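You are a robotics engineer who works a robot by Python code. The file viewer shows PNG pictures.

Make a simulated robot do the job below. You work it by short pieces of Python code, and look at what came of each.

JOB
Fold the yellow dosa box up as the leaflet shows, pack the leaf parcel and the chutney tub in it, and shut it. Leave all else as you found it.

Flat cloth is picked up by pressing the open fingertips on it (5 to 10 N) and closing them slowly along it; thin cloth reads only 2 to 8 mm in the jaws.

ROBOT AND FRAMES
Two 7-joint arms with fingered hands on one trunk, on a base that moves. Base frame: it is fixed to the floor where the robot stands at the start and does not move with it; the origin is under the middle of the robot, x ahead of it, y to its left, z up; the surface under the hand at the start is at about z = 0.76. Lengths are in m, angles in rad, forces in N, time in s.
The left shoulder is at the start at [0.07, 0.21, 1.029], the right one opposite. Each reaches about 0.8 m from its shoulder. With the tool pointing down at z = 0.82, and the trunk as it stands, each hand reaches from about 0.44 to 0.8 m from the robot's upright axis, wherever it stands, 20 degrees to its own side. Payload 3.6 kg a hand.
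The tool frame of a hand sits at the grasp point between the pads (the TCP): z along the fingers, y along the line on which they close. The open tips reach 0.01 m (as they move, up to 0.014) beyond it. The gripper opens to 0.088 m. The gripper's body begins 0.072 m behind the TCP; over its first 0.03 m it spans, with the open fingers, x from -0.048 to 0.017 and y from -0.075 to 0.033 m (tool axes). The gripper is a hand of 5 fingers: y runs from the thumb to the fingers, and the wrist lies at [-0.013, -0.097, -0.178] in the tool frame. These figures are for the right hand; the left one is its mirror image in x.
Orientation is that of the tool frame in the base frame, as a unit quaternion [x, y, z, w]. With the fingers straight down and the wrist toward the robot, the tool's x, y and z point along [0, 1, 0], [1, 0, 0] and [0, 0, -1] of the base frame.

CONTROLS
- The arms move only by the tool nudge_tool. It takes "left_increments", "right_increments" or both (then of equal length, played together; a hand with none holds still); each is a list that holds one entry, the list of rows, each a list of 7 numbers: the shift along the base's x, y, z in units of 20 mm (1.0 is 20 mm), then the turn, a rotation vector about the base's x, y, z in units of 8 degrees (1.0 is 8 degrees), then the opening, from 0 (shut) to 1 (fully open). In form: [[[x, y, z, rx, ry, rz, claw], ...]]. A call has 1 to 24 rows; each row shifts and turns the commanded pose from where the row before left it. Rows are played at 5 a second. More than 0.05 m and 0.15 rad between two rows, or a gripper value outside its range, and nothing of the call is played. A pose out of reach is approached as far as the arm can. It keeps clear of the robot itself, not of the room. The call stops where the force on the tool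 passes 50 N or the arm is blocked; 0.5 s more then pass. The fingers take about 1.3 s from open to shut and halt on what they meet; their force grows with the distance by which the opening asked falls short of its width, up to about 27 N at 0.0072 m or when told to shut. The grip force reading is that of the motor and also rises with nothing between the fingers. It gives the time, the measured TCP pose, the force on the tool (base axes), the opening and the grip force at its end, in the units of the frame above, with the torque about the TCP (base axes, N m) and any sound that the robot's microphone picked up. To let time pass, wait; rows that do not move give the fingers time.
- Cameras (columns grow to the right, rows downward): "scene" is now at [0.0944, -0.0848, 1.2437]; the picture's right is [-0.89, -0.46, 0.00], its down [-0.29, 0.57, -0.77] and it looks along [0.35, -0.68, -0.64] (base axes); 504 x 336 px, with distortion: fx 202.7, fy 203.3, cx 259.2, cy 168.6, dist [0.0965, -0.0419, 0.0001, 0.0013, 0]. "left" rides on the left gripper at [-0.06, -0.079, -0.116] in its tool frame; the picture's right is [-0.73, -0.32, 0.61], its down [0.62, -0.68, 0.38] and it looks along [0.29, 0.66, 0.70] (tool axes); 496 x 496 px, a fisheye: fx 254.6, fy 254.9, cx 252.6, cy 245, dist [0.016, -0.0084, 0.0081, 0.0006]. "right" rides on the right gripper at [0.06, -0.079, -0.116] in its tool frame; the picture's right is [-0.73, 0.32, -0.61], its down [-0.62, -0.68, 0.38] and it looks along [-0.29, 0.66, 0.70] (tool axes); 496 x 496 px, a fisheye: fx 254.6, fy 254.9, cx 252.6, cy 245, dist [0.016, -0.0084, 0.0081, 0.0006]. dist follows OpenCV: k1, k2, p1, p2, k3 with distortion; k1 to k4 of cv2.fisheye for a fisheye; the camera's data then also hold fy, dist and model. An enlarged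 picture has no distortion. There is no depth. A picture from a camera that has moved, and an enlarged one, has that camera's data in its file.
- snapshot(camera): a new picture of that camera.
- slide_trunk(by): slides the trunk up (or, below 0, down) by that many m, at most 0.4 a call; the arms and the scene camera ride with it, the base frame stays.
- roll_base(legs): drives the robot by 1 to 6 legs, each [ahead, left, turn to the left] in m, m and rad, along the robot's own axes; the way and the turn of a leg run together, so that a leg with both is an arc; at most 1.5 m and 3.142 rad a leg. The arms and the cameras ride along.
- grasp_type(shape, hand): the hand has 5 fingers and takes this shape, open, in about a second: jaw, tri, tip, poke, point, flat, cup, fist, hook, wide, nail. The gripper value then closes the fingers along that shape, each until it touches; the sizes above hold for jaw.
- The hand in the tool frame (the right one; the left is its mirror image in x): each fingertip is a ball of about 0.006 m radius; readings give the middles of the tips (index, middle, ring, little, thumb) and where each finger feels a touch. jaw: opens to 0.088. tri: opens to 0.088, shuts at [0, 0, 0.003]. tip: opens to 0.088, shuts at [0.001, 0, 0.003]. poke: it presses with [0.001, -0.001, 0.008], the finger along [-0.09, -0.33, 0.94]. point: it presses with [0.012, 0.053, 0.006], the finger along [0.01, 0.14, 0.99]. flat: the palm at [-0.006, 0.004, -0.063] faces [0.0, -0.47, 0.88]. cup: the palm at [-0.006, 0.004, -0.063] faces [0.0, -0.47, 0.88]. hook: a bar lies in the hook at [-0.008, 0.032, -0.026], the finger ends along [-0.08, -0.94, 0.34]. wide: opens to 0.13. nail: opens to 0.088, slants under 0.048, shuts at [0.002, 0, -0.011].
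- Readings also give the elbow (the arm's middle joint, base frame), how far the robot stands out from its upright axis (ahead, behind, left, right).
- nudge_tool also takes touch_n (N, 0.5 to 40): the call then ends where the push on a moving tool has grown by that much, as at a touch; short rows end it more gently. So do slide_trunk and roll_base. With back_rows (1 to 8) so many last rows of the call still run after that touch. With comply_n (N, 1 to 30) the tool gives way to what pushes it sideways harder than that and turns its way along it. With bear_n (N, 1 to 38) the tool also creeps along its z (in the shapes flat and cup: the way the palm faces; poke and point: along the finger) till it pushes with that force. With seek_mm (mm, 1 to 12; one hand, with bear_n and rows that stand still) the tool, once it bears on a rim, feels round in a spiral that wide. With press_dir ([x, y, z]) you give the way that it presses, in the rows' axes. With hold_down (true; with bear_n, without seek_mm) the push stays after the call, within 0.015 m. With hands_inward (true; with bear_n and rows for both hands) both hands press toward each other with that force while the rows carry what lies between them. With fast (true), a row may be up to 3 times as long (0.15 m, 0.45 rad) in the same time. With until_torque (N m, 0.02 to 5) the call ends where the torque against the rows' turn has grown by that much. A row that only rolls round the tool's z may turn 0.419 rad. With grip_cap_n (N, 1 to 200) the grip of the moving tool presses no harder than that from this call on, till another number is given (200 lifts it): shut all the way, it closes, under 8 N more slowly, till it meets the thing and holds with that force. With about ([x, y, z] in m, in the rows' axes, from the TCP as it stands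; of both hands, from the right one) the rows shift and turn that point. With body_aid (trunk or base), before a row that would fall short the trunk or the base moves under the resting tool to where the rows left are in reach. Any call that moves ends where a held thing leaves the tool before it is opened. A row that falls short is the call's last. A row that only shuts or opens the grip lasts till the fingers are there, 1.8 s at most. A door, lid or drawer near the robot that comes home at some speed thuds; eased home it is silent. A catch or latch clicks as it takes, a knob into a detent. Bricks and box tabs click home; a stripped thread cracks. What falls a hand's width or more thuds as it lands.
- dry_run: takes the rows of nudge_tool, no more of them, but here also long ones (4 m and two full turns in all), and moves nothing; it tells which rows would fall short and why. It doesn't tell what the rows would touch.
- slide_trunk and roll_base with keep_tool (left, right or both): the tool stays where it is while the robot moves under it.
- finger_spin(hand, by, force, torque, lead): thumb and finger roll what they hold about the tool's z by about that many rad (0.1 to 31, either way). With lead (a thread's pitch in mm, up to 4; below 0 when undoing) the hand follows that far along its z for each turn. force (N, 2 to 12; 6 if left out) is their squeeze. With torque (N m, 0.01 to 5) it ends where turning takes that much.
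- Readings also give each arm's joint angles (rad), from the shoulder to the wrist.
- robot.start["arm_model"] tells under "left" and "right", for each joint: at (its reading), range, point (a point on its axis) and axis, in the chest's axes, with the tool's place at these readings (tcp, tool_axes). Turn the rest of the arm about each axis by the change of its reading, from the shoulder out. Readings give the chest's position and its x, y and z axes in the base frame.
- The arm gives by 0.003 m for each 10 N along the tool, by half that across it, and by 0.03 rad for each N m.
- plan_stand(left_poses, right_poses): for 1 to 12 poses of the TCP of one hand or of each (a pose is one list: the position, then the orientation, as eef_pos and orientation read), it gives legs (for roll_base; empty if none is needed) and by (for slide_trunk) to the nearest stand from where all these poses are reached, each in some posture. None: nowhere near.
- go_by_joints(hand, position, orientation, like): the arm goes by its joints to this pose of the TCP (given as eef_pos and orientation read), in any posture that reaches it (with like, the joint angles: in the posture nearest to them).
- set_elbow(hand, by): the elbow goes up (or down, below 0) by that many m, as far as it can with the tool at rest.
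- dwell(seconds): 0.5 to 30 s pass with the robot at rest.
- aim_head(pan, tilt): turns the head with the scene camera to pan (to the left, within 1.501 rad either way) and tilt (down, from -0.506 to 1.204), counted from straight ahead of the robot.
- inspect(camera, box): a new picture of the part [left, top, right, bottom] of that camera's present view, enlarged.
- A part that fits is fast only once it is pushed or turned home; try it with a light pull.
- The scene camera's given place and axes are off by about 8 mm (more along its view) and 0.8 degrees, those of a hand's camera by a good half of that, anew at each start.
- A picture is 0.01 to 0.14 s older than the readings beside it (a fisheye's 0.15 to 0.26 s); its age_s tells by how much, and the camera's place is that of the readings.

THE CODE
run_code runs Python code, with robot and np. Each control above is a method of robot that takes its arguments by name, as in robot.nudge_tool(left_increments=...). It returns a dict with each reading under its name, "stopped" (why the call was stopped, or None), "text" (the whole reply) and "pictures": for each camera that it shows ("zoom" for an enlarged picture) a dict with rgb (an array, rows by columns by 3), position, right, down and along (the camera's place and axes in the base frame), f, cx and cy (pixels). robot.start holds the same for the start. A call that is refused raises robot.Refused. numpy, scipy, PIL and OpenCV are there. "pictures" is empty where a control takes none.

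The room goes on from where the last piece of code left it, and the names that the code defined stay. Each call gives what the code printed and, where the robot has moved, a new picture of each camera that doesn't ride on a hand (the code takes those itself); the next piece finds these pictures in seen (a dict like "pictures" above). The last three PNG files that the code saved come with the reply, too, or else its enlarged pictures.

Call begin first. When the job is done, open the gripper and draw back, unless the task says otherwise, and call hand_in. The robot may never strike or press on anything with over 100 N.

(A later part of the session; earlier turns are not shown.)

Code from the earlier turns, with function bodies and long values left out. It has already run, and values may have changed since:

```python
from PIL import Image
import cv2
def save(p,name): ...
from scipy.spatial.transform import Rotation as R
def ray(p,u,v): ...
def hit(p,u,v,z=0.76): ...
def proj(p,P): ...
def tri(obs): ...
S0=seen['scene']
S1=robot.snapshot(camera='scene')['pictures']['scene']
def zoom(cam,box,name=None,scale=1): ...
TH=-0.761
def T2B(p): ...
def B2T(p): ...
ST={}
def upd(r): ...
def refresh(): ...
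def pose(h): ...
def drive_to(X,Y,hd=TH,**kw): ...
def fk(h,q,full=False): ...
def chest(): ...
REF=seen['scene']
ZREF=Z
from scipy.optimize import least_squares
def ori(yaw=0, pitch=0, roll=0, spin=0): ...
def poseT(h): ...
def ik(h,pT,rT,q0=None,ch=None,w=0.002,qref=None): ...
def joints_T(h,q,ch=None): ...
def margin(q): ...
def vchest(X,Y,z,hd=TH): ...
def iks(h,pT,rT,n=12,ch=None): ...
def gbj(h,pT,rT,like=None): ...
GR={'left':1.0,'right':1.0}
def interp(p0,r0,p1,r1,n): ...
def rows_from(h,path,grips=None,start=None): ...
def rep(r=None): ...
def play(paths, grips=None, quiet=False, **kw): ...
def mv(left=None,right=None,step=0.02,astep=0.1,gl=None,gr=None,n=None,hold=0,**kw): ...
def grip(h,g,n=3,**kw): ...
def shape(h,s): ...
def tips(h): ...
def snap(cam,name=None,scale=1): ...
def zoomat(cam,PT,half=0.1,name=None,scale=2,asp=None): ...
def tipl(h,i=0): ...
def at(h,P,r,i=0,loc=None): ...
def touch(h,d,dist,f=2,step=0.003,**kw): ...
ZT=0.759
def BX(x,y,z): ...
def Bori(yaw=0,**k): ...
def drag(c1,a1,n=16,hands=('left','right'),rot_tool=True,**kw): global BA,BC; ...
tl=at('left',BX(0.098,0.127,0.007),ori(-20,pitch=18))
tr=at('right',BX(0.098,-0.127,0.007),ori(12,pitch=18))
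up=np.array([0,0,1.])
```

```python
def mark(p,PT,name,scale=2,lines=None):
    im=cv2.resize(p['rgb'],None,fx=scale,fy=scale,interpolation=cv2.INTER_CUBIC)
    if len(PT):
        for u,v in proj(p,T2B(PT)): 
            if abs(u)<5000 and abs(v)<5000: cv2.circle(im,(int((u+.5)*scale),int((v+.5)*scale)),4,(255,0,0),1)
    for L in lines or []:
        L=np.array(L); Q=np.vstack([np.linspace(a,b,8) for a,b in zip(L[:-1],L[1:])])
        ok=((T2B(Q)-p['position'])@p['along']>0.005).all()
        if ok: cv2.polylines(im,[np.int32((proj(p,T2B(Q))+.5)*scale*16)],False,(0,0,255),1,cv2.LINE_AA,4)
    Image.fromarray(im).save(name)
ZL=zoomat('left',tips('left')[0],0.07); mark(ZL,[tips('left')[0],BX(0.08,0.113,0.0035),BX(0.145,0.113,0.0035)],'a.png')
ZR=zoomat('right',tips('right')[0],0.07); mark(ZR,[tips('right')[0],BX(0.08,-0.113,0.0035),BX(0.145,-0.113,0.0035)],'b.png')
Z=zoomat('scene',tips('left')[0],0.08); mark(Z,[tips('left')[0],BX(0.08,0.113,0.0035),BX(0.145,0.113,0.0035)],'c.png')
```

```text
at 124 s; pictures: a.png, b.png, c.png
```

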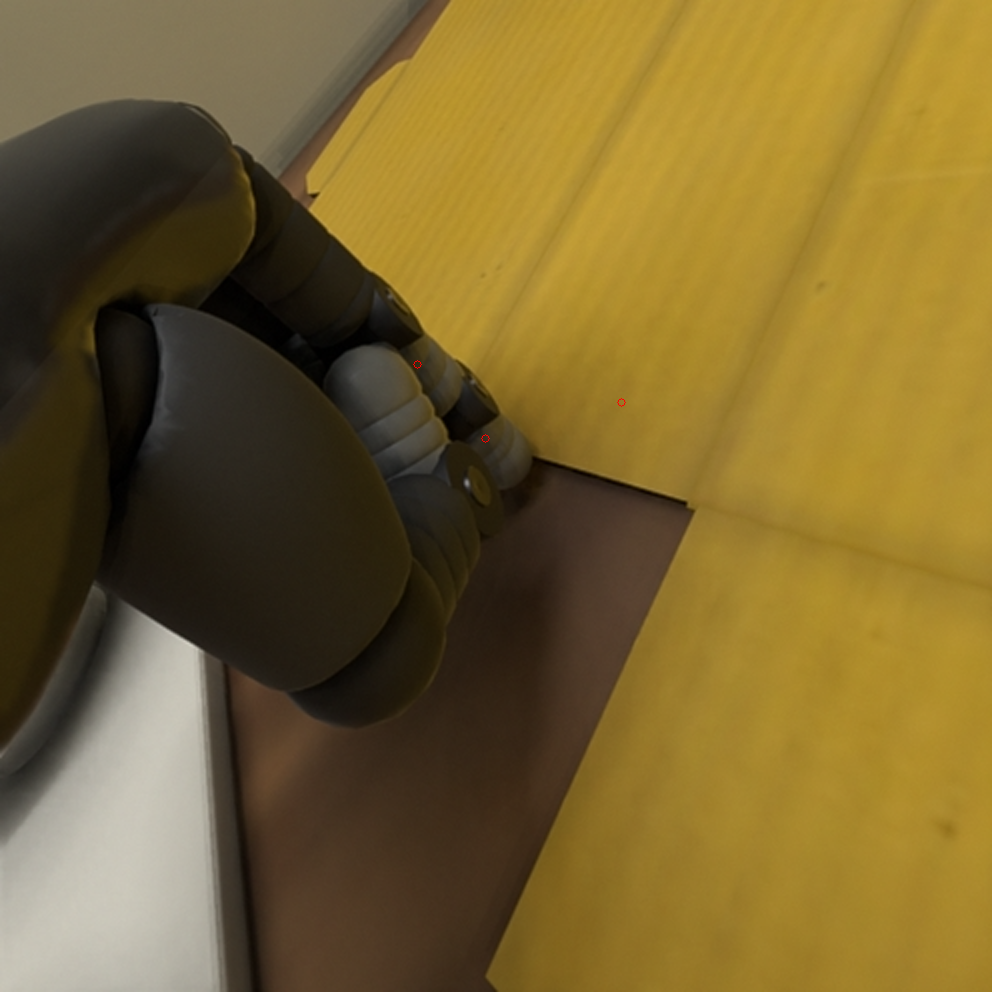

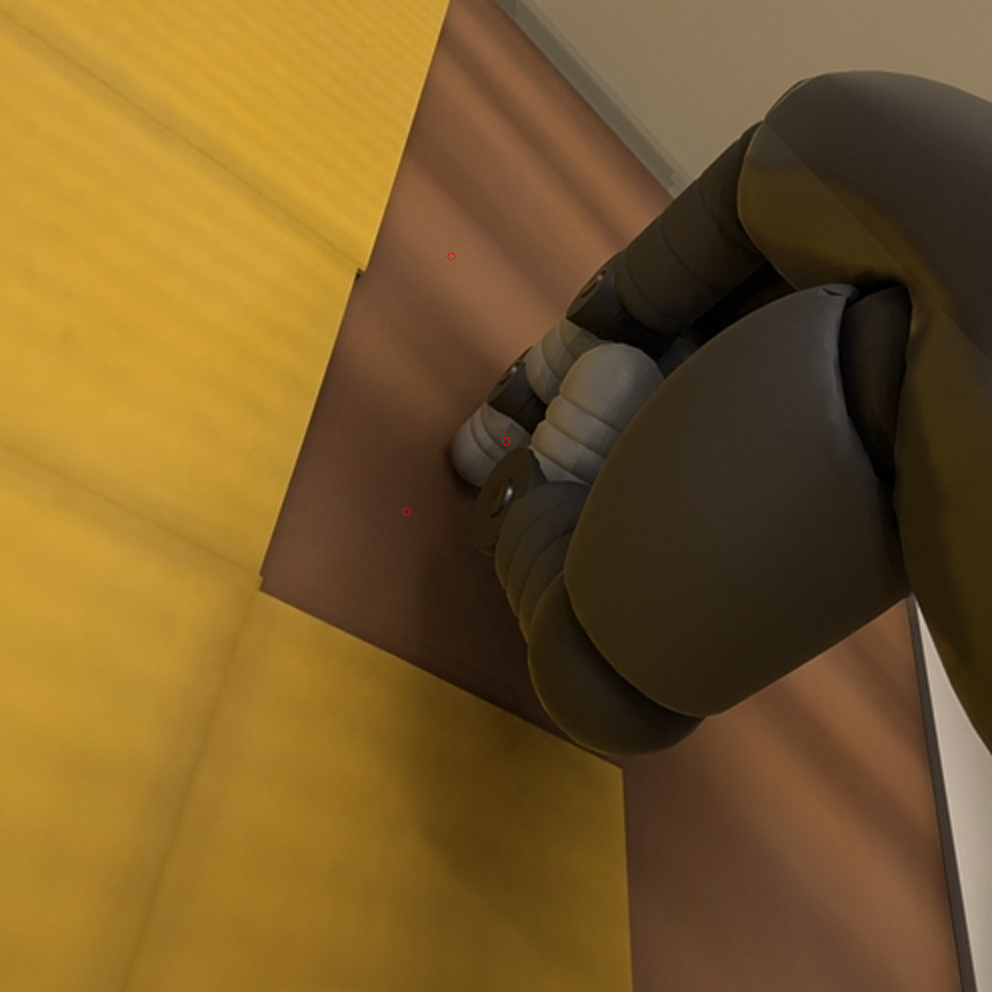

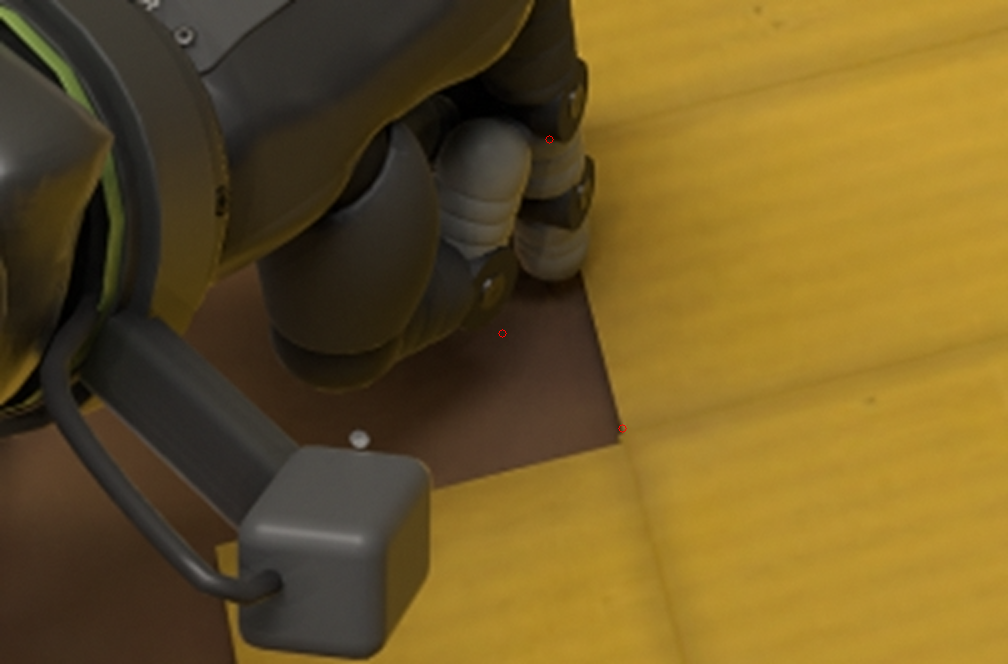

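```python
for n,p,(u,v) in[('flBL',ZL,(692,505)),('sLb',ZL,(487,976)),('flBR',ZR,(262,585)),('bwR',ZR,(360,271)),('sRb',ZR,(622,768))]:
    print(n,B2T(hit(p,u/2,v/2,0.7625)))
print(BX(0.08,0.113,0),BX(0.08,-0.113,0))
pl=snap('left'); print(proj(Z,pl['position'])*2, proj(Z,T2B(tips('left')[0]))*2)
CAL=[]
def rec(cam,p,**k):
    d=dict(cam=cam,p=p,**k)
    if cam!='scene': d['tool']=pose(cam)
    CAL.append(d); return d
tipsL=tips('left')[0];tipsR=tips('right')[0]
rec('left',ZL,man=[(tipsL,(503/2,458/2))]); rec('right',ZR,man=[(tipsR,(480/2,455/2))]); rec('scene',Z,man=[(tipsL,(551/2,250/2))])
mv(left=poseT('left')[0]+[0,0,0.04],right=poseT('right')[0]+[0,0,0.04],step=0.02)
```

```text
flBL [0.7621 0.2271 0.7625]
sLb [0.7413 0.2838 0.7625]
flBR [0.8351 0.0183 0.7625]
bwR [0.8954 0.0391 0.7625]
sRb [ 0.8548 -0.0407  0.7625]
[0.7871 0.2218 0.759 ] [0.861  0.0082 0.759 ]
[[322.7442 619.807 ]] [[501.7159 332.8985]]
L p[0.7998 0.2461 0.8099] F[ 0.3 -0.6  0.1] w0.0 g0.0 m0.75 | R p[0.8838 0.     0.8098] F[0.  0.  0.1] w0.0 g0.1 m0.49 |  t 124.9 stop: None
   > left joints allow a turn about the tool's z of: [1.745, -1.047]
   > right joints allow a turn about the tool's z of: [1.222, -1.047]
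at 125 s; pictures: scene
```

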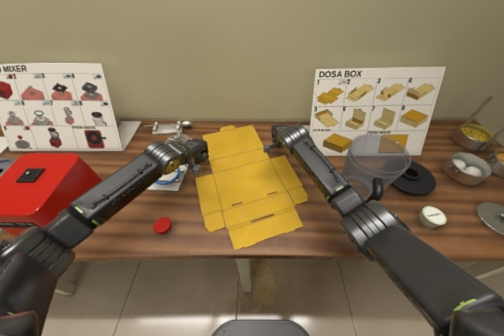

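```python
BC=np.array([0.723,0.096,0]); 
DATA=[]
def grab(cam):
    refresh(); p=snap(cam); d=dict(cam=cam,p=p)
    if cam!='scene': d['tool']=pose(cam)
    DATA.append(d)
parkL=([0.66,0.33,0.95],ori(-20,pitch=15)); parkR=([0.62,-0.11,0.97],ori(15,pitch=15))
mv(left=poseT('left')[0]+[-0.03,0,0.08],right=poseT('right')[0]+[-0.05,0,0.08],quiet=True)
mv(left=parkL,right=parkR,step=0.03,quiet=True)
for P,o in[([0.72,0.0,0.86],ori(10,pitch=-10)),([0.78,0.02,0.92],ori(20,pitch=-20)),([0.66,-0.05,0.84],ori(0,pitch=10)),([0.68,0.08,0.90],ori(-20,pitch=0)),([0.74,-0.04,0.95],ori(30,pitch=-10,roll=-15)),([0.62,0.0,0.93],ori(10,pitch=10,roll=-15))]:
    mv(right=(P,o),step=0.03,quiet=True); grab('right'); print(poseT('right')[0],margin(np.array(ST['right_joint angles'])))
mv(right=parkR,step=0.03,quiet=True)
for P,o in[([0.72,0.18,0.86],ori(-10,pitch=-10)),([0.76,0.18,0.92],ori(-20,pitch=-20)),([0.66,0.22,0.84],ori(-10,pitch=10)),([0.70,0.12,0.90],ori(20,pitch=0)),([0.72,0.25,0.95],ori(-30,pitch=-10,roll=15)),([0.62,0.2,0.93],ori(-10,pitch=10,roll=15))]:
    mv(left=(P,o),step=0.03,quiet=True); grab('left'); print(poseT('left')[0],margin(np.array(ST['left_joint angles'])))
mv(left=([0.62,0.36,0.97],ori(-10,pitch=15)),step=0.03,quiet=True)
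for pan,tilt in[(0,0.85),(0.35,0.6),(-0.35,1.1),(0,0.5),(0,0.85)]:
    upd(robot.aim_head(pan=pan,tilt=tilt)); refresh(); DATA.append(dict(cam='scene',p=zoomat('scene',[0.75,0.09,0.76],0.33)))
Image.fromarray(np.vstack([np.hstack([cv2.resize(d['p']['rgb'],(300,300)) for d in DATA[i:i+4]]) for i in(0,4,8)])).save('a.png')
```

```text
[0.7189 0.0004 0.8609] 0.1777200000000001
[0.7806 0.0169 0.9195] 0.1657200000000001
[ 0.6594 -0.0492  0.8416] 0.07872000000000012
[0.6803 0.082  0.8998] 0.006720000000000059
[ 0.7401 -0.0404  0.9497] 0.4227200000000001
[ 0.6194 -0.0019  0.9288] 0.06072000000000011
[0.7176 0.1799 0.8619] 0.07872000000000012
[0.7613 0.1817 0.9213] 0.03971999999999998
[0.6601 0.2192 0.8369] 0.34026999999999985
[0.699  0.1201 0.9008] -0.0012799999999999478
[0.7198 0.2499 0.9498] 0.4047200000000002
[0.6224 0.2002 0.9317] 0.03172000000000019
at 171 s; pictures: scene, a.png
```

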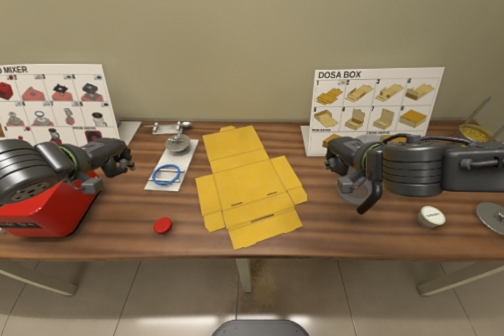

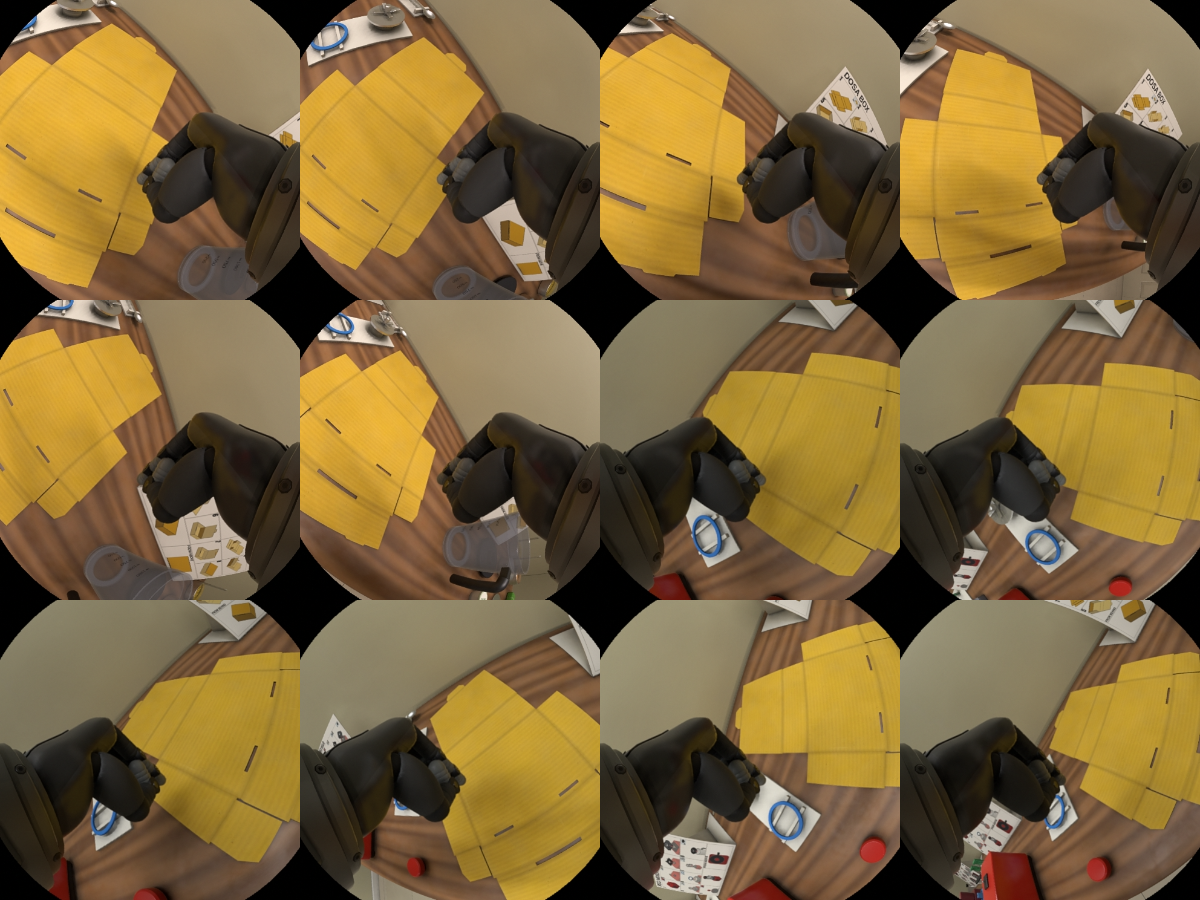

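```python
from scipy.ndimage import map_coordinates
COR={k:np.zeros(6) for k in('scene','left','right')}
def corr(p,cam,tool=None,c=None):
    c=COR[cam] if c is None else c
    M=np.array([p['right'],p['down'],p['along']]).T if cam=='scene' else tool[1].as_matrix()
    Rr=R.from_rotvec(M@c[3:]); q=dict(p); q['position']=np.array(p['position'])+M@c[:3]
    for k in('right','down','along'): q[k]=Rr.apply(p[k])
    return q
def yel(rgb):
    a=rgb.astype(float); return (a[...,1]-a[...,2])
D0=dict(xf=-212.,yfl=107.,yfw=113.,xe=-139.5,ye=171.,ys=174.,xs=79.6,yb=113.,yl=114.5,xl=307.,xt=336.,xtab=-216.3)
DK=list(D0)
def samples(D):
    S=[]
    def add(a,b,nrm,n):
        for s in(1,-1):
            for t in np.linspace(0,1,n): S.append([a[0]+(b[0]-a[0])*t,s*(a[1]+(b[1]-a[1])*t),nrm[0],s*nrm[1]])
    add((D['xf'],5),(D['xf'],35),(-1,0),4); add((D['xf'],88),(D['xf'],98),(-1,0),2); add((D['xtab'],55),(D['xtab'],70),(-1,0),2)
    add((-195,D['yfl']),(-165,D['yfl']),(0,1),4)
    add((D['xe'],125),(D['xe'],150),(-1,0),4); add((-110,D['ye']),(-90,D['ye']),(0,1),3)
    add((-70,D['ys']),(70,D['ys']),(0,1),10); add((D['xs'],125),(D['xs'],165),(1,0),5)
    add((92,D['yb']),(135,D['yb']),(0,1),5); add((160,D['yl']),(295,D['yl']),(0,1),10); add((D['xl'],48),(D['xl'],105),(1,0),6); add((D['xt'],4),(D['xt'],16),(1,0),2)
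    return np.array(S)
def world(S,b,z=0.7625,d=0):
    xy=(S[:,:2]+d*S[:,2:])/1000; ca,sa=np.cos(b[2]),np.sin(b[2])
    return T2B(np.c_[b[0]+ca*xy[:,0]-sa*xy[:,1],b[1]+sa*xy[:,0]+ca*xy[:,1],np.full(len(xy),z)])
def match(p,S,b,rad,z=0.7625):
    u=proj(p,world(S,b,z)); tng=proj(p,world(np.c_[S[:,:2]+np.c_[-S[:,3],S[:,2]],S[:,2:]],b,z))-u; out=proj(p,world(S,b,z,d=1))-u
    n=np.c_[-tng[:,1],tng[:,0]]; n/=np.linalg.norm(n,axis=1)[:,None]; n*=np.sign((n*out).sum(1))[:,None]
    Y=yel(p['rgb']); Rd=p['rgb'][...,0].astype(float); ts=np.arange(-rad-3,rad+3.01,0.25); res=[]
    for i in range(len(u)):
        q=u[i]+ts[:,None]*n[i]
        if q.min()<2 or q[:,0].max()>Y.shape[1]-3 or q[:,1].max()>Y.shape[0]-3: continue
        y=map_coordinates(Y,[q[:,1],q[:,0]],order=1); rd=map_coordinates(Rd,[q[:,1],q[:,0]],order=1); best=None
        for j in range(12,len(ts)-12):
            a,bb=y[j-12],y[j+12]
            if a>70 and bb<40 and rd[j+12]>62 and (y[j]-(a+bb)/2)*(y[j+1]-(a+bb)/2)<=0 and y[j]>y[j+1]:
                t=ts[j]+0.25*(y[j]-(a+bb)/2)/(y[j]-y[j+1])
                if best is None or abs(t)<abs(best): best=t
        if best is not None: res.append((i,*(u[i]+best*n[i]),*n[i]))
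    return np.array(res)
b=np.array([0.723,0.096,0.333]); Dv=np.array([D0[k] for k in DK]); COR['scene'][:]=0
def unpack(x): return x[:3],dict(zip(DK,x[3:15])),{k:x[15+6*i:21+6*i] for i,k in enumerate(('scene','left','right'))}
x=np.r_[b,Dv,np.zeros(18)]
for it,rad in enumerate([25,15,8,4,3,3]):
    bb,D,C=unpack(x); S=samples(D)
    Ms=[match(corr(d['p'],d['cam'],d.get('tool'),C[d['cam']]),S,bb,rad) for d in DATA]
    def f(x,split=False):
        bb,D,C=unpack(x); Wd=world(samples(D),bb); out=[]
        for d,m in zip(DATA,Ms):
            u=proj(corr(d['p'],d['cam'],d.get('tool'),C[d['cam']]),Wd[m[:,0].astype(int)]); out.append(((u-m[:,1:3])*m[:,3:]).sum(1))
        if split: return out
        for d in CAL:
            for P,uv in d['man']: out.append((proj(corr(d['p'],d['cam'],d.get('tool'),C[d['cam']]),T2B(P))[0]-uv)*0.5)
        out.append((x[3:15]-Dv)/(3 if it>1 else 0.1)); out.append(x[15:]/np.tile([.008]*3+[.015]*3,3))
        return np.concatenate(out)
    s=least_squares(f,x,loss='cauchy',f_scale=max(1,rad/5),x_scale=np.r_[[.001]*3,[1]*12,[.001]*18]); x=s.x
    print(rad,x[:3],[ (len(o),round(float(np.median(np.abs(o))),2)) for o in f(x,True)])
bb,D,C=unpack(x); print({k:round(float(v),1) for k,v in D.items()},C)
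```

```text
25 [0.7286 0.0932 0.3375] [(72, 0.51), (83, 0.41), (79, 0.32), (79, 0.78), (82, 0.32), (92, 0.23), (57, 0.25), (64, 0.42), (62, 0.36), (65, 1.12), (79, 0.5), (86, 0.23), (74, 0.34), (61, 0.46), (79, 0.33), (58, 0.37), (74, 0.29)]
15 [0.728  0.0933 0.3361] [(75, 0.54), (84, 0.41), (81, 0.3), (85, 0.61), (83, 0.27), (91, 0.14), (58, 0.33), (66, 0.42), (65, 0.33), (69, 0.84), (79, 0.45), (87, 0.14), (92, 0.17), (73, 0.53), (92, 0.34), (69, 0.44), (92, 0.17)]
8 [0.7283 0.0937 0.3358] [(76, 0.54), (86, 0.36), (80, 0.22), (85, 0.27), (83, 0.27), (92, 0.31), (58, 0.28), (64, 0.42), (62, 0.43), (68, 0.64), (78, 0.16), (87, 0.18), (102, 0.08), (74, 0.19), (98, 0.16), (70, 0.23), (101, 0.1)]
4 [0.7289 0.0939 0.3356] [(76, 0.51), (86, 0.34), (80, 0.23), (85, 0.25), (83, 0.26), (93, 0.31), (58, 0.26), (65, 0.39), (62, 0.41), (66, 0.68), (78, 0.18), (87, 0.17), (106, 0.07), (74, 0.18), (100, 0.16), (75, 0.23), (106, 0.1)]
3 [0.7288 0.0938 0.3357] [(76, 0.5), (86, 0.35), (80, 0.22), (85, 0.26), (83, 0.26), (93, 0.31), (58, 0.24), (65, 0.4), (63, 0.41), (65, 0.66), (78, 0.17), (87, 0.17), (107, 0.08), (74, 0.18), (101, 0.16), (75, 0.23), (107, 0.1)]
3 [0.7288 0.0938 0.3357] [(76, 0.49), (86, 0.35), (80, 0.22), (84, 0.26), (83, 0.25), (93, 0.31), (58, 0.24), (65, 0.4), (63, 0.41), (65, 0.66), (78, 0.17), (87, 0.17), (107, 0.07), (74, 0.18), (101, 0.16), (75, 0.23), (107, 0.1)]
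{'xf': -211.1, 'yfl': 107.3, 'yfw': 113.0, 'xe': -137.3, 'ye': 170.4, 'ys': 173.7, 'xs': 78.0, 'yb': 111.3, 'yl': 112.8, 'xl': 301.7, 'xt': 329.5, 'xtab': -214.1} {'scene': array([-0.0058,  0.0043, -0.0088, -0.0141,  0.0027,  0.0011]), 'left': array([-0.0012,  0.0026,  0.0002,  0.0011,  0.0038, -0.0008]), 'right': array([-0.006 ,  0.0042,  0.0032, -0.0005,  0.0006, -0.0039])}
at 171 s; pictures: none, as the robot has not moved
```

```python
COR.update(C); DD=D; BC=np.array([bb[0],bb[1],0]); BA=bb[2]
def _out(p,name,scale):
    if name:
        im=Image.fromarray(p['rgb'])
        if scale!=1: im=im.resize((int(im.width*scale),int(im.height*scale)),Image.LANCZOS)
        im.save(name)
def snap(cam,name=None,scale=1):
    p=robot.snapshot(camera=cam)['pictures'][cam]; _out(p,name,scale); return corr(p,cam,None if cam=='scene' else pose(cam))
def zoom(cam,box,name=None,scale=1):
    p=robot.inspect(camera=cam,box=[int(round(b)) for b in box])['pictures']['zoom']; _out(p,name,scale); return corr(p,cam,None if cam=='scene' else pose(cam))
def hitT(p,u,v,z=0.7625,s=2): return B2T(hit(p,(u+.5)/s-.5,(v+.5)/s-.5,z))
def triT(obs,s=2):
    X,e=tri([(p,(u+.5)/s-.5,(v+.5)/s-.5) for p,u,v in obs]); return B2T(X),np.round(e,4)
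REFc=corr(REF,'scene'); ZREFc=corr(ZREF,'scene')
for n,(u,v),z in [('edgeL',(20,612),.759),('edgeR',(990,617),.759),('cap',(175,477),.775),('cardFR',(236,338),.762),('cardBR',(319,122),.762)]: print(n,hitT(ZREFc,u,v,z))
Z=zoomat('scene',[0.70,-0.29,0.85],0.2,'a.png'); ZJ=Z
print('elbows',B2T(ST['left_elbow']),B2T(ST['right_elbow']),np.array(ST['left_joint angles']),np.array(ST['right_joint angles']))
print(joints_T('right',ST['right_joint angles']))
```

```text
edgeL [0.4852 0.4118 0.759 ]
edgeR [ 0.4828 -0.171   0.759 ]
cap [0.5671 0.3368 0.775 ]
cardFR [0.6924 0.329  0.762 ]
cardBR [0.9512 0.3104 0.762 ]
elbows [0.2465 0.5667 1.1271] [ 0.3892 -0.4175  1.2107] [ 1.998  1.648 -2.07   2.368  0.888 -0.815  0.812] [ 2.126  1.068 -2.262  2.48   0.602 -0.974  1.525]
[[ 0.2398 -0.0904  1.1393]
 [ 0.2398 -0.1583  1.1395]
 [ 0.2775 -0.2389  1.1629]
 [ 0.3919 -0.4162  1.2124]
 [ 0.4421 -0.3376  1.1832]
 [ 0.4889 -0.1558  1.1205]
 [ 0.5307 -0.1445  1.0866]]
at 171 s; pictures: a.png
```

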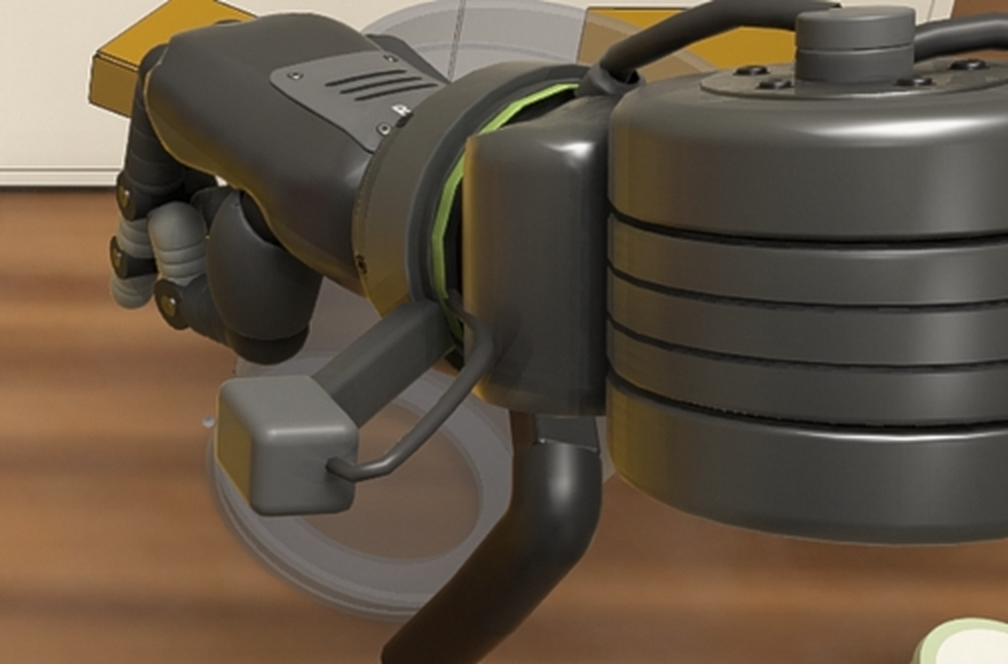

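```python
print('jug rim',triT([(REFc,381,160),(corr(S1,'scene'),217,207),(corr(S0,'scene'),279,165)],s=1))
tl=at('left',BX(0.092,0.124,0.007),ori(-20,pitch=18)); tr=at('right',BX(0.092,-0.124,0.007),ori(12,pitch=18))
mv(left=(tl[0]+0.12*up,tl[1]),right=(tr[0]+0.12*up,tr[1]),step=0.025)
print('elbows',B2T(ST['left_elbow']),B2T(ST['right_elbow']))
mv(left=(tl[0]+0.01*up,tl[1]),right=(tr[0]+0.01*up,tr[1]),step=0.015)
mv(left=(tl[0]+0.008*up,tl[1]),right=(tr[0]+0.008*up,tr[1]),n=2)
for h in('left','right'):
    touch(h,[0,0,-1],0.014,1.5,step=0.002,quiet=True); print(h,tips(h)[0],ST['stopped'] is not None)
print(tl[0],tr[0])
```

```text
jug rim (array([ 0.7   , -0.2699,  0.937 ]), array([0.0093, 0.0085, 0.0038]))
L p[0.7768 0.2455 0.8885] F[-0.4  0.  -0.4] w0.0 g0.0 m0.51 | R p[0.8566 0.0053 0.8867] F[0.5 0.3 0.2] w0.0 g0.1 m0.49 |  t 174.0 stop: None
   > left joints allow a turn about the tool's z of: [0.524, -2.793]
   > right joints allow a turn about the tool's z of: [1.571, -0.698]
elbows [0.4441 0.4881 1.1475] [ 0.5374 -0.2367  1.1511]
L p[0.7806 0.2436 0.7778] F[ 0.1  0.1 -0.6] w0.0 g0.1 m0.66 | R p[0.8618 0.0044 0.779 ] F[ 0.5  0.9 -0.3] w0.0 g0.1 m0.52 |  t 176.7 stop: None
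   > left joints allow a turn about the tool's z of: [2.094, -2.967]
   > right joints allow a turn about the tool's z of: [1.222, -1.047]
L p[0.7762 0.2435 0.7775] F[-0.3  0.4  0.4] w0.0 g0.0 m0.67 | R p[0.8591 0.0046 0.7764] F[-0.2  0.2  0. ] w0.0 g0.0 m0.52 |  t 177.7 stop: None
   > left joints allow a turn about the tool's z of: [2.269, -2.967]
   > right joints allow a turn about the tool's z of: [1.222, -1.222]
left [0.7728 0.2427 0.7652] True
right [0.8599 0.0045 0.7654] True
[0.778  0.2439 0.769 ] [0.8593 0.0045 0.7686]
at 182 s; pictures: scene
```

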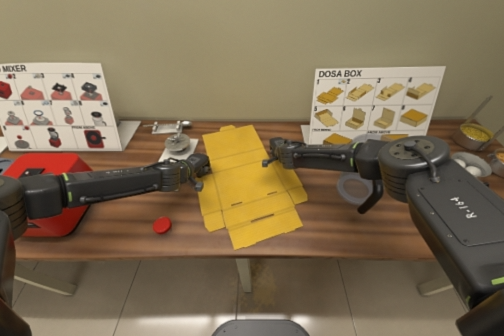

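```python
CMD={'left':None,'right':None}
def poseC(h): return CMD[h] if CMD[h] is not None else poseT(h)
def sync(*hs):
    refresh()
    for h in hs or('left','right'): CMD[h]=None
def rel(h,d): return poseC(h)[0]+np.array(d,float)
def rep(r=None):
    s=''
    for h in('left','right'):
        p,rr=poseT(h); s+=f"{h[0].upper()} p{np.round(p,4)} F{np.round(B2T(ST[h+'_force']),1)} w{ST[h+'_grip_width']} g{ST[h+'_grip_force']} m{margin(np.array(ST[h+'_joint angles'])):.2f} | "
    print(s,'t',ST['time_s'])
    if r is not None:
        for l in r['text'].split('\n'):
            k=l.split(':')[0]
            if 'joints allow' in l: continue
            if k.endswith('mean force'): print('   >',k,np.round(B2T(r[k]),2)); continue
            if not any(k.endswith(x) for x in('time_s','eef_pos','orientation','_force','_torque','grip_width','_shape','fingertips','joint angles','elbow','(down, up)','heading','stands out','chest position','chest axes','pan, tilt')): print('   >',l[:230])
def play(paths,grips=None,quiet=False,**kw):
    n=len(next(iter(paths.values()))); rows={h:rows_from(h,paths[h],None if not grips or h not in grips else grips[h],start=poseC(h)) for h in paths}
    for i in range(0,n,24):
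        r=upd(robot.nudge_tool(**{h+'_increments':[rows[h][i:i+24]] for h in rows},**kw))
        bad=bool(r['stopped']) or 'out of reach' in r['text'] or any(k in kw for k in('bear_n','comply_n','about'))
        for h in rows:
            GR[h]=rows[h][i:i+24][-1][6]; CMD[h]=None if bad else (np.array(paths[h][i:i+24][-1][0]),paths[h][i:i+24][-1][1])
        if bad and i+24<n: print('   ! ended at chunk',i); break
        if 'sound' in r['text'] and i+24<n: rep(r)
    if not quiet or 'sound' in r['text'] or 'out of reach' in r['text']: rep(r)
    return r
def mv(left=None,right=None,step=0.02,astep=0.1,gl=None,gr=None,n=None,hold=0,**kw):
    tg={}
    for h,t in(('left',left),('right',right)):
        if t is None: continue
        p0,r0=poseC(h)
        if isinstance(t,tuple) and len(t)==2: p1,r1=t
        else: p1,r1=t,r0
        tg[h]=(p0,r0,p0 if p1 is None else np.array(p1,float),r0 if r1 is None else r1)
    if n is None: n=max(1,max(int(np.ceil(max(np.linalg.norm(a[2]-a[0])/step,(a[3]*a[1].inv()).magnitude()/astep))) for a in tg.values()))
    if gl is not None: GR['left']=gl
    if gr is not None: GR['right']=gr
    paths={h:interp(*a,n) for h,a in tg.items()}
    for h in paths: paths[h]+= [paths[h][-1]]*hold
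    return play(paths,**kw)
def touch(h,d,dist,f=2,step=0.002,**kw):
    d=np.array(d,float); d/=np.linalg.norm(d)
    return mv(**{h:rel(h,d*dist)},step=step,touch_n=f,**kw)
_drive=drive_to
def drive_to(X,Y,hd=TH,**kw):
    r=_drive(X,Y,hd,**kw); CMD['left']=CMD['right']=None; return r
def trunk(by,**kw):
    r=upd(robot.slide_trunk(by=by,**kw)); CMD['left']=CMD['right']=None; return r
_gbj=gbj
def gbj(h,*a,**k):
    r=_gbj(h,*a,**k); CMD[h]=None; return r
sync()
mv(left=at('left',BX(0.085,0.122,0.0068),poseT('left')[1]),right=at('right',BX(0.085,-0.122,0.0068),poseT('right')[1]),n=3,hold=1)
def drag(c1,a1,n=16,hands=('left','right'),**kw):
    global BC,BA
    paths={}
    for h in hands:
        p,r=poseC(h); paths[h]=[]
        for k in range(1,n+1):
            s=k/n; Rz=R.from_euler('z',(a1-BA)*s); c=BC+(np.array([c1[0],c1[1],0])-BC)*s
            paths[h].append((c+Rz.apply(p-BC),r))
    r=play(paths,**kw); BC=np.array([c1[0],c1[1],0.]); BA=a1; return r
drag((0.66,0.06),0.05,n=20); print(tips('left')[0],tips('right')[0])
```

```text
L p[0.7698 0.24   0.7687] F[ 0.3 -0.6  0.3] w0.0 g0.0 m0.70 | R p[0.8473 0.0054 0.7679] F[-0.  -0.1 -0.1] w0.0 g0.1 m0.55 |  t 183.8
L p[0.7389 0.1882 0.7689] F[ 0.1 -0.   0. ] w0.0 g0.1 m0.75 | R p[ 0.7472 -0.0604  0.7682] F[1.  0.7 1.9] w0.0 g0.0 m0.54 |  t 188.4
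   > right_touch: [[0.0028, 0.004, 0.0086], -, -, -, -]
[0.7391 0.1856 0.7659] [ 0.7509 -0.0585  0.7659]
at 188 s; pictures: scene
```

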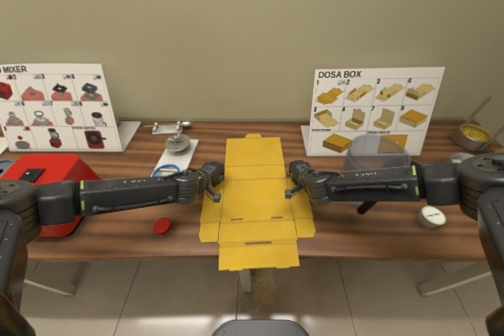

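```python
mv(right=rel('right',[0,0,0.0005]),n=1,quiet=True)
drive_to(0.06,0.05,keep_tool='both'); sync(); rep(); print(tips('left')[0],tips('right')[0])
mv(left=at('left',BX(0.085,0.122,0.007),poseT('left')[1]),right=at('right',BX(0.085,-0.122,0.0072),poseT('right')[1]),n=2,hold=1)
drag((0.545,0.05),0.0,n=20); print(tips('left')[0],tips('right')[0])
```

```text
base [0.0547 0.0495] -0.763 None
L p[0.7392 0.1863 0.7688] F[-0.1 -0.3  0.4] w0.0 g0.0 m0.65 | R p[ 0.7477 -0.06    0.7689] F[-0.2 -0.6  0. ] w0.0 g0.0 m0.51 |  t 193.5
[0.7395 0.1838 0.7658] [ 0.7489 -0.0578  0.7658]
L p[0.7377 0.1885 0.7699] F[-0.4 -0.4 -0.1] w0.0 g0.1 m0.65 | R p[ 0.7497 -0.0588  0.7693] F[0.6 0.6 0.5] w0.0 g0.0 m0.51 |  t 194.2
L p[0.6304 0.1753 0.7706] F[ 0.7 -0.   0.8] w0.0 g0.0 m0.76 | R p[ 0.6279 -0.0752  0.7685] F[-1.1 -0.3 -0.3] w0.0 g0.0 m0.54 |  t 198.7
   > left_touch: [[-0.0031, -0.0026, 0.0059], -, -, -, -]
   > right_touch: [[0.0032, -0.0038, 0.0057], -, -, -, -]
[0.6316 0.1733 0.7678] [ 0.6296 -0.0723  0.7657]
at 199 s; pictures: scene
```

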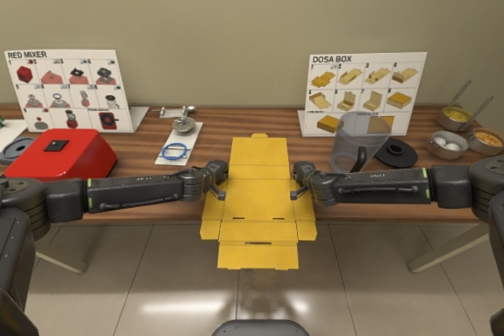

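```python
mv(left=rel('left',[0.004,0.002,0.01]),right=rel('right',[0.004,-0.002,0.01]),n=2,quiet=True)
mv(left=rel('left',[-0.02,0.05,0.10]),right=rel('right',[-0.04,-0.02,0.10]),quiet=True)
TK=3.3
ANG=dict(sl=0,sr=0,el=0,er=0,f=0,sp=0,fl=0,b=0,lid=0,tg=0)
def Hm(p,ax,a):
    M=np.eye(4); Rm=R.from_rotvec(np.array(ax,float)*np.radians(a)).as_matrix(); M[:3,:3]=Rm; M[:3,3]=np.array(p)-Rm@np.array(p); return M
HZ=TK/2
def frames(A):
    F={'floor':np.eye(4)}
    F['sl']=Hm([0,112,HZ],[1,0,0],A['sl']); F['sr']=Hm([0,-112,HZ],[-1,0,0],A['sr'])
    F['el']=F['sl']@Hm([-78,0,HZ],[0,1,0],A['el']); F['er']=F['sr']@Hm([-78,0,HZ],[0,1,0],A['er'])
    F['f']=Hm([-80.5,0,HZ],[0,1,0],A['f']); F['sp']=F['f']@Hm([-144,0,HZ],[0,1,0],A['sp']); F['fl']=F['sp']@Hm([-152,0,HZ],[0,1,0],A['fl'])
    F['b']=Hm([79.5,0,HZ],[0,-1,0],A['b']); F['lid']=F['b']@Hm([143,0,HZ],[0,-1,0],A['lid']); F['tg']=F['lid']@Hm([301.7,0,HZ],[0,-1,0],A['tg'])
    return F
def rect(x0,x1,y0,y1): return [(x0,y0),(x1,y0),(x1,y1),(x0,y1),(x0,y0)]
ear=[(-78,114.5),(-137.3,114.5),(-137.3,160),(-118,170.4),(-78,170.4)]
POLY={'floor':[rect(-80.5,79.5,-112,112),rect(-76,-71.5,43,80),rect(-76,-71.5,-80,-43)],'sl':[rect(-78,78,112,173.7)],'sr':[rect(-78,78,-173.7,-112)],'el':[ear],'er':[[(x,-y) for x,y in ear]],
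 'f':[rect(-144,-80.5,-113,113)],'sp':[rect(-152,-144,-107.3,107.3),rect(-150.3,-145.7,-38,38)],'fl':[[(-152,107.3),(-211.1,107.3),(-211.1,79),(-214.1,77),(-214.1,46),(-211.1,44),(-211.1,-44),(-214.1,-46),(-214.1,-77),(-211.1,-79),(-211.1,-107.3),(-152,-107.3)]],
 'b':[rect(79.5,143,-111.3,111.3)],'lid':[rect(143,301.7,-112.8,112.8)],'tg':[[(301.7,35),(315,35),(329.5,24.5),(329.5,-24.5),(315,-35),(301.7,-35)]]}
def PT(panel,x,y,z=TK,A=None,b=None):
    F=frames(dict(ANG,**(A or {}))); v=(F[panel]@[x,y,z,1])[:3]/1000
    if b is None: return BX(*v)
    return np.array([b[0],b[1],ZT])+R.from_euler('z',b[2]).apply(v)
def wire(A=None,z=TK,only=None):
    return [[PT(k,x,y,z,A) for x,y in pl] for k in POLY if only is None or k in only for pl in POLY[k]]
def fitflat(ps,b0,keep=None):
    S=samples(DD)
    if keep is not None: S=S[keep(S)]
    b=np.array(b0,float)
    for rad in(15,6,3):
        Ms=[match(p,S,b,rad) for p in ps]
        f=lambda b:np.concatenate([((proj(p,world(S,b)[m[:,0].astype(int)])-m[:,1:3])*m[:,3:]).sum(1) for p,m in zip(ps,Ms) if len(m)])
        b=least_squares(f,b,loss='cauchy',f_scale=max(1,rad/5),x_scale=[.001]*3).x
    print('fit',b,len(f(b)),np.median(np.abs(f(b)))); return b
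refresh(); Z=zoomat('scene',[0.56,0.05,0.76],0.33); b=fitflat([Z],[BC[0],BC[1],BA]); BC=np.array([b[0],b[1],0]); BA=b[2]
mark(Z,[],'a.png',lines=wire()+[[[0.484,-0.3,ZT],[0.484,0.4,ZT]]])
p=snap('right'); mark(p,[],'b.png',lines=wire()+[[[0.484,-0.3,ZT],[0.484,0.4,ZT]]])
```

```text
fit [ 0.5482  0.056  -0.0132] 90 0.06472550926965863
at 202 s; pictures: scene, a.png, b.png
```

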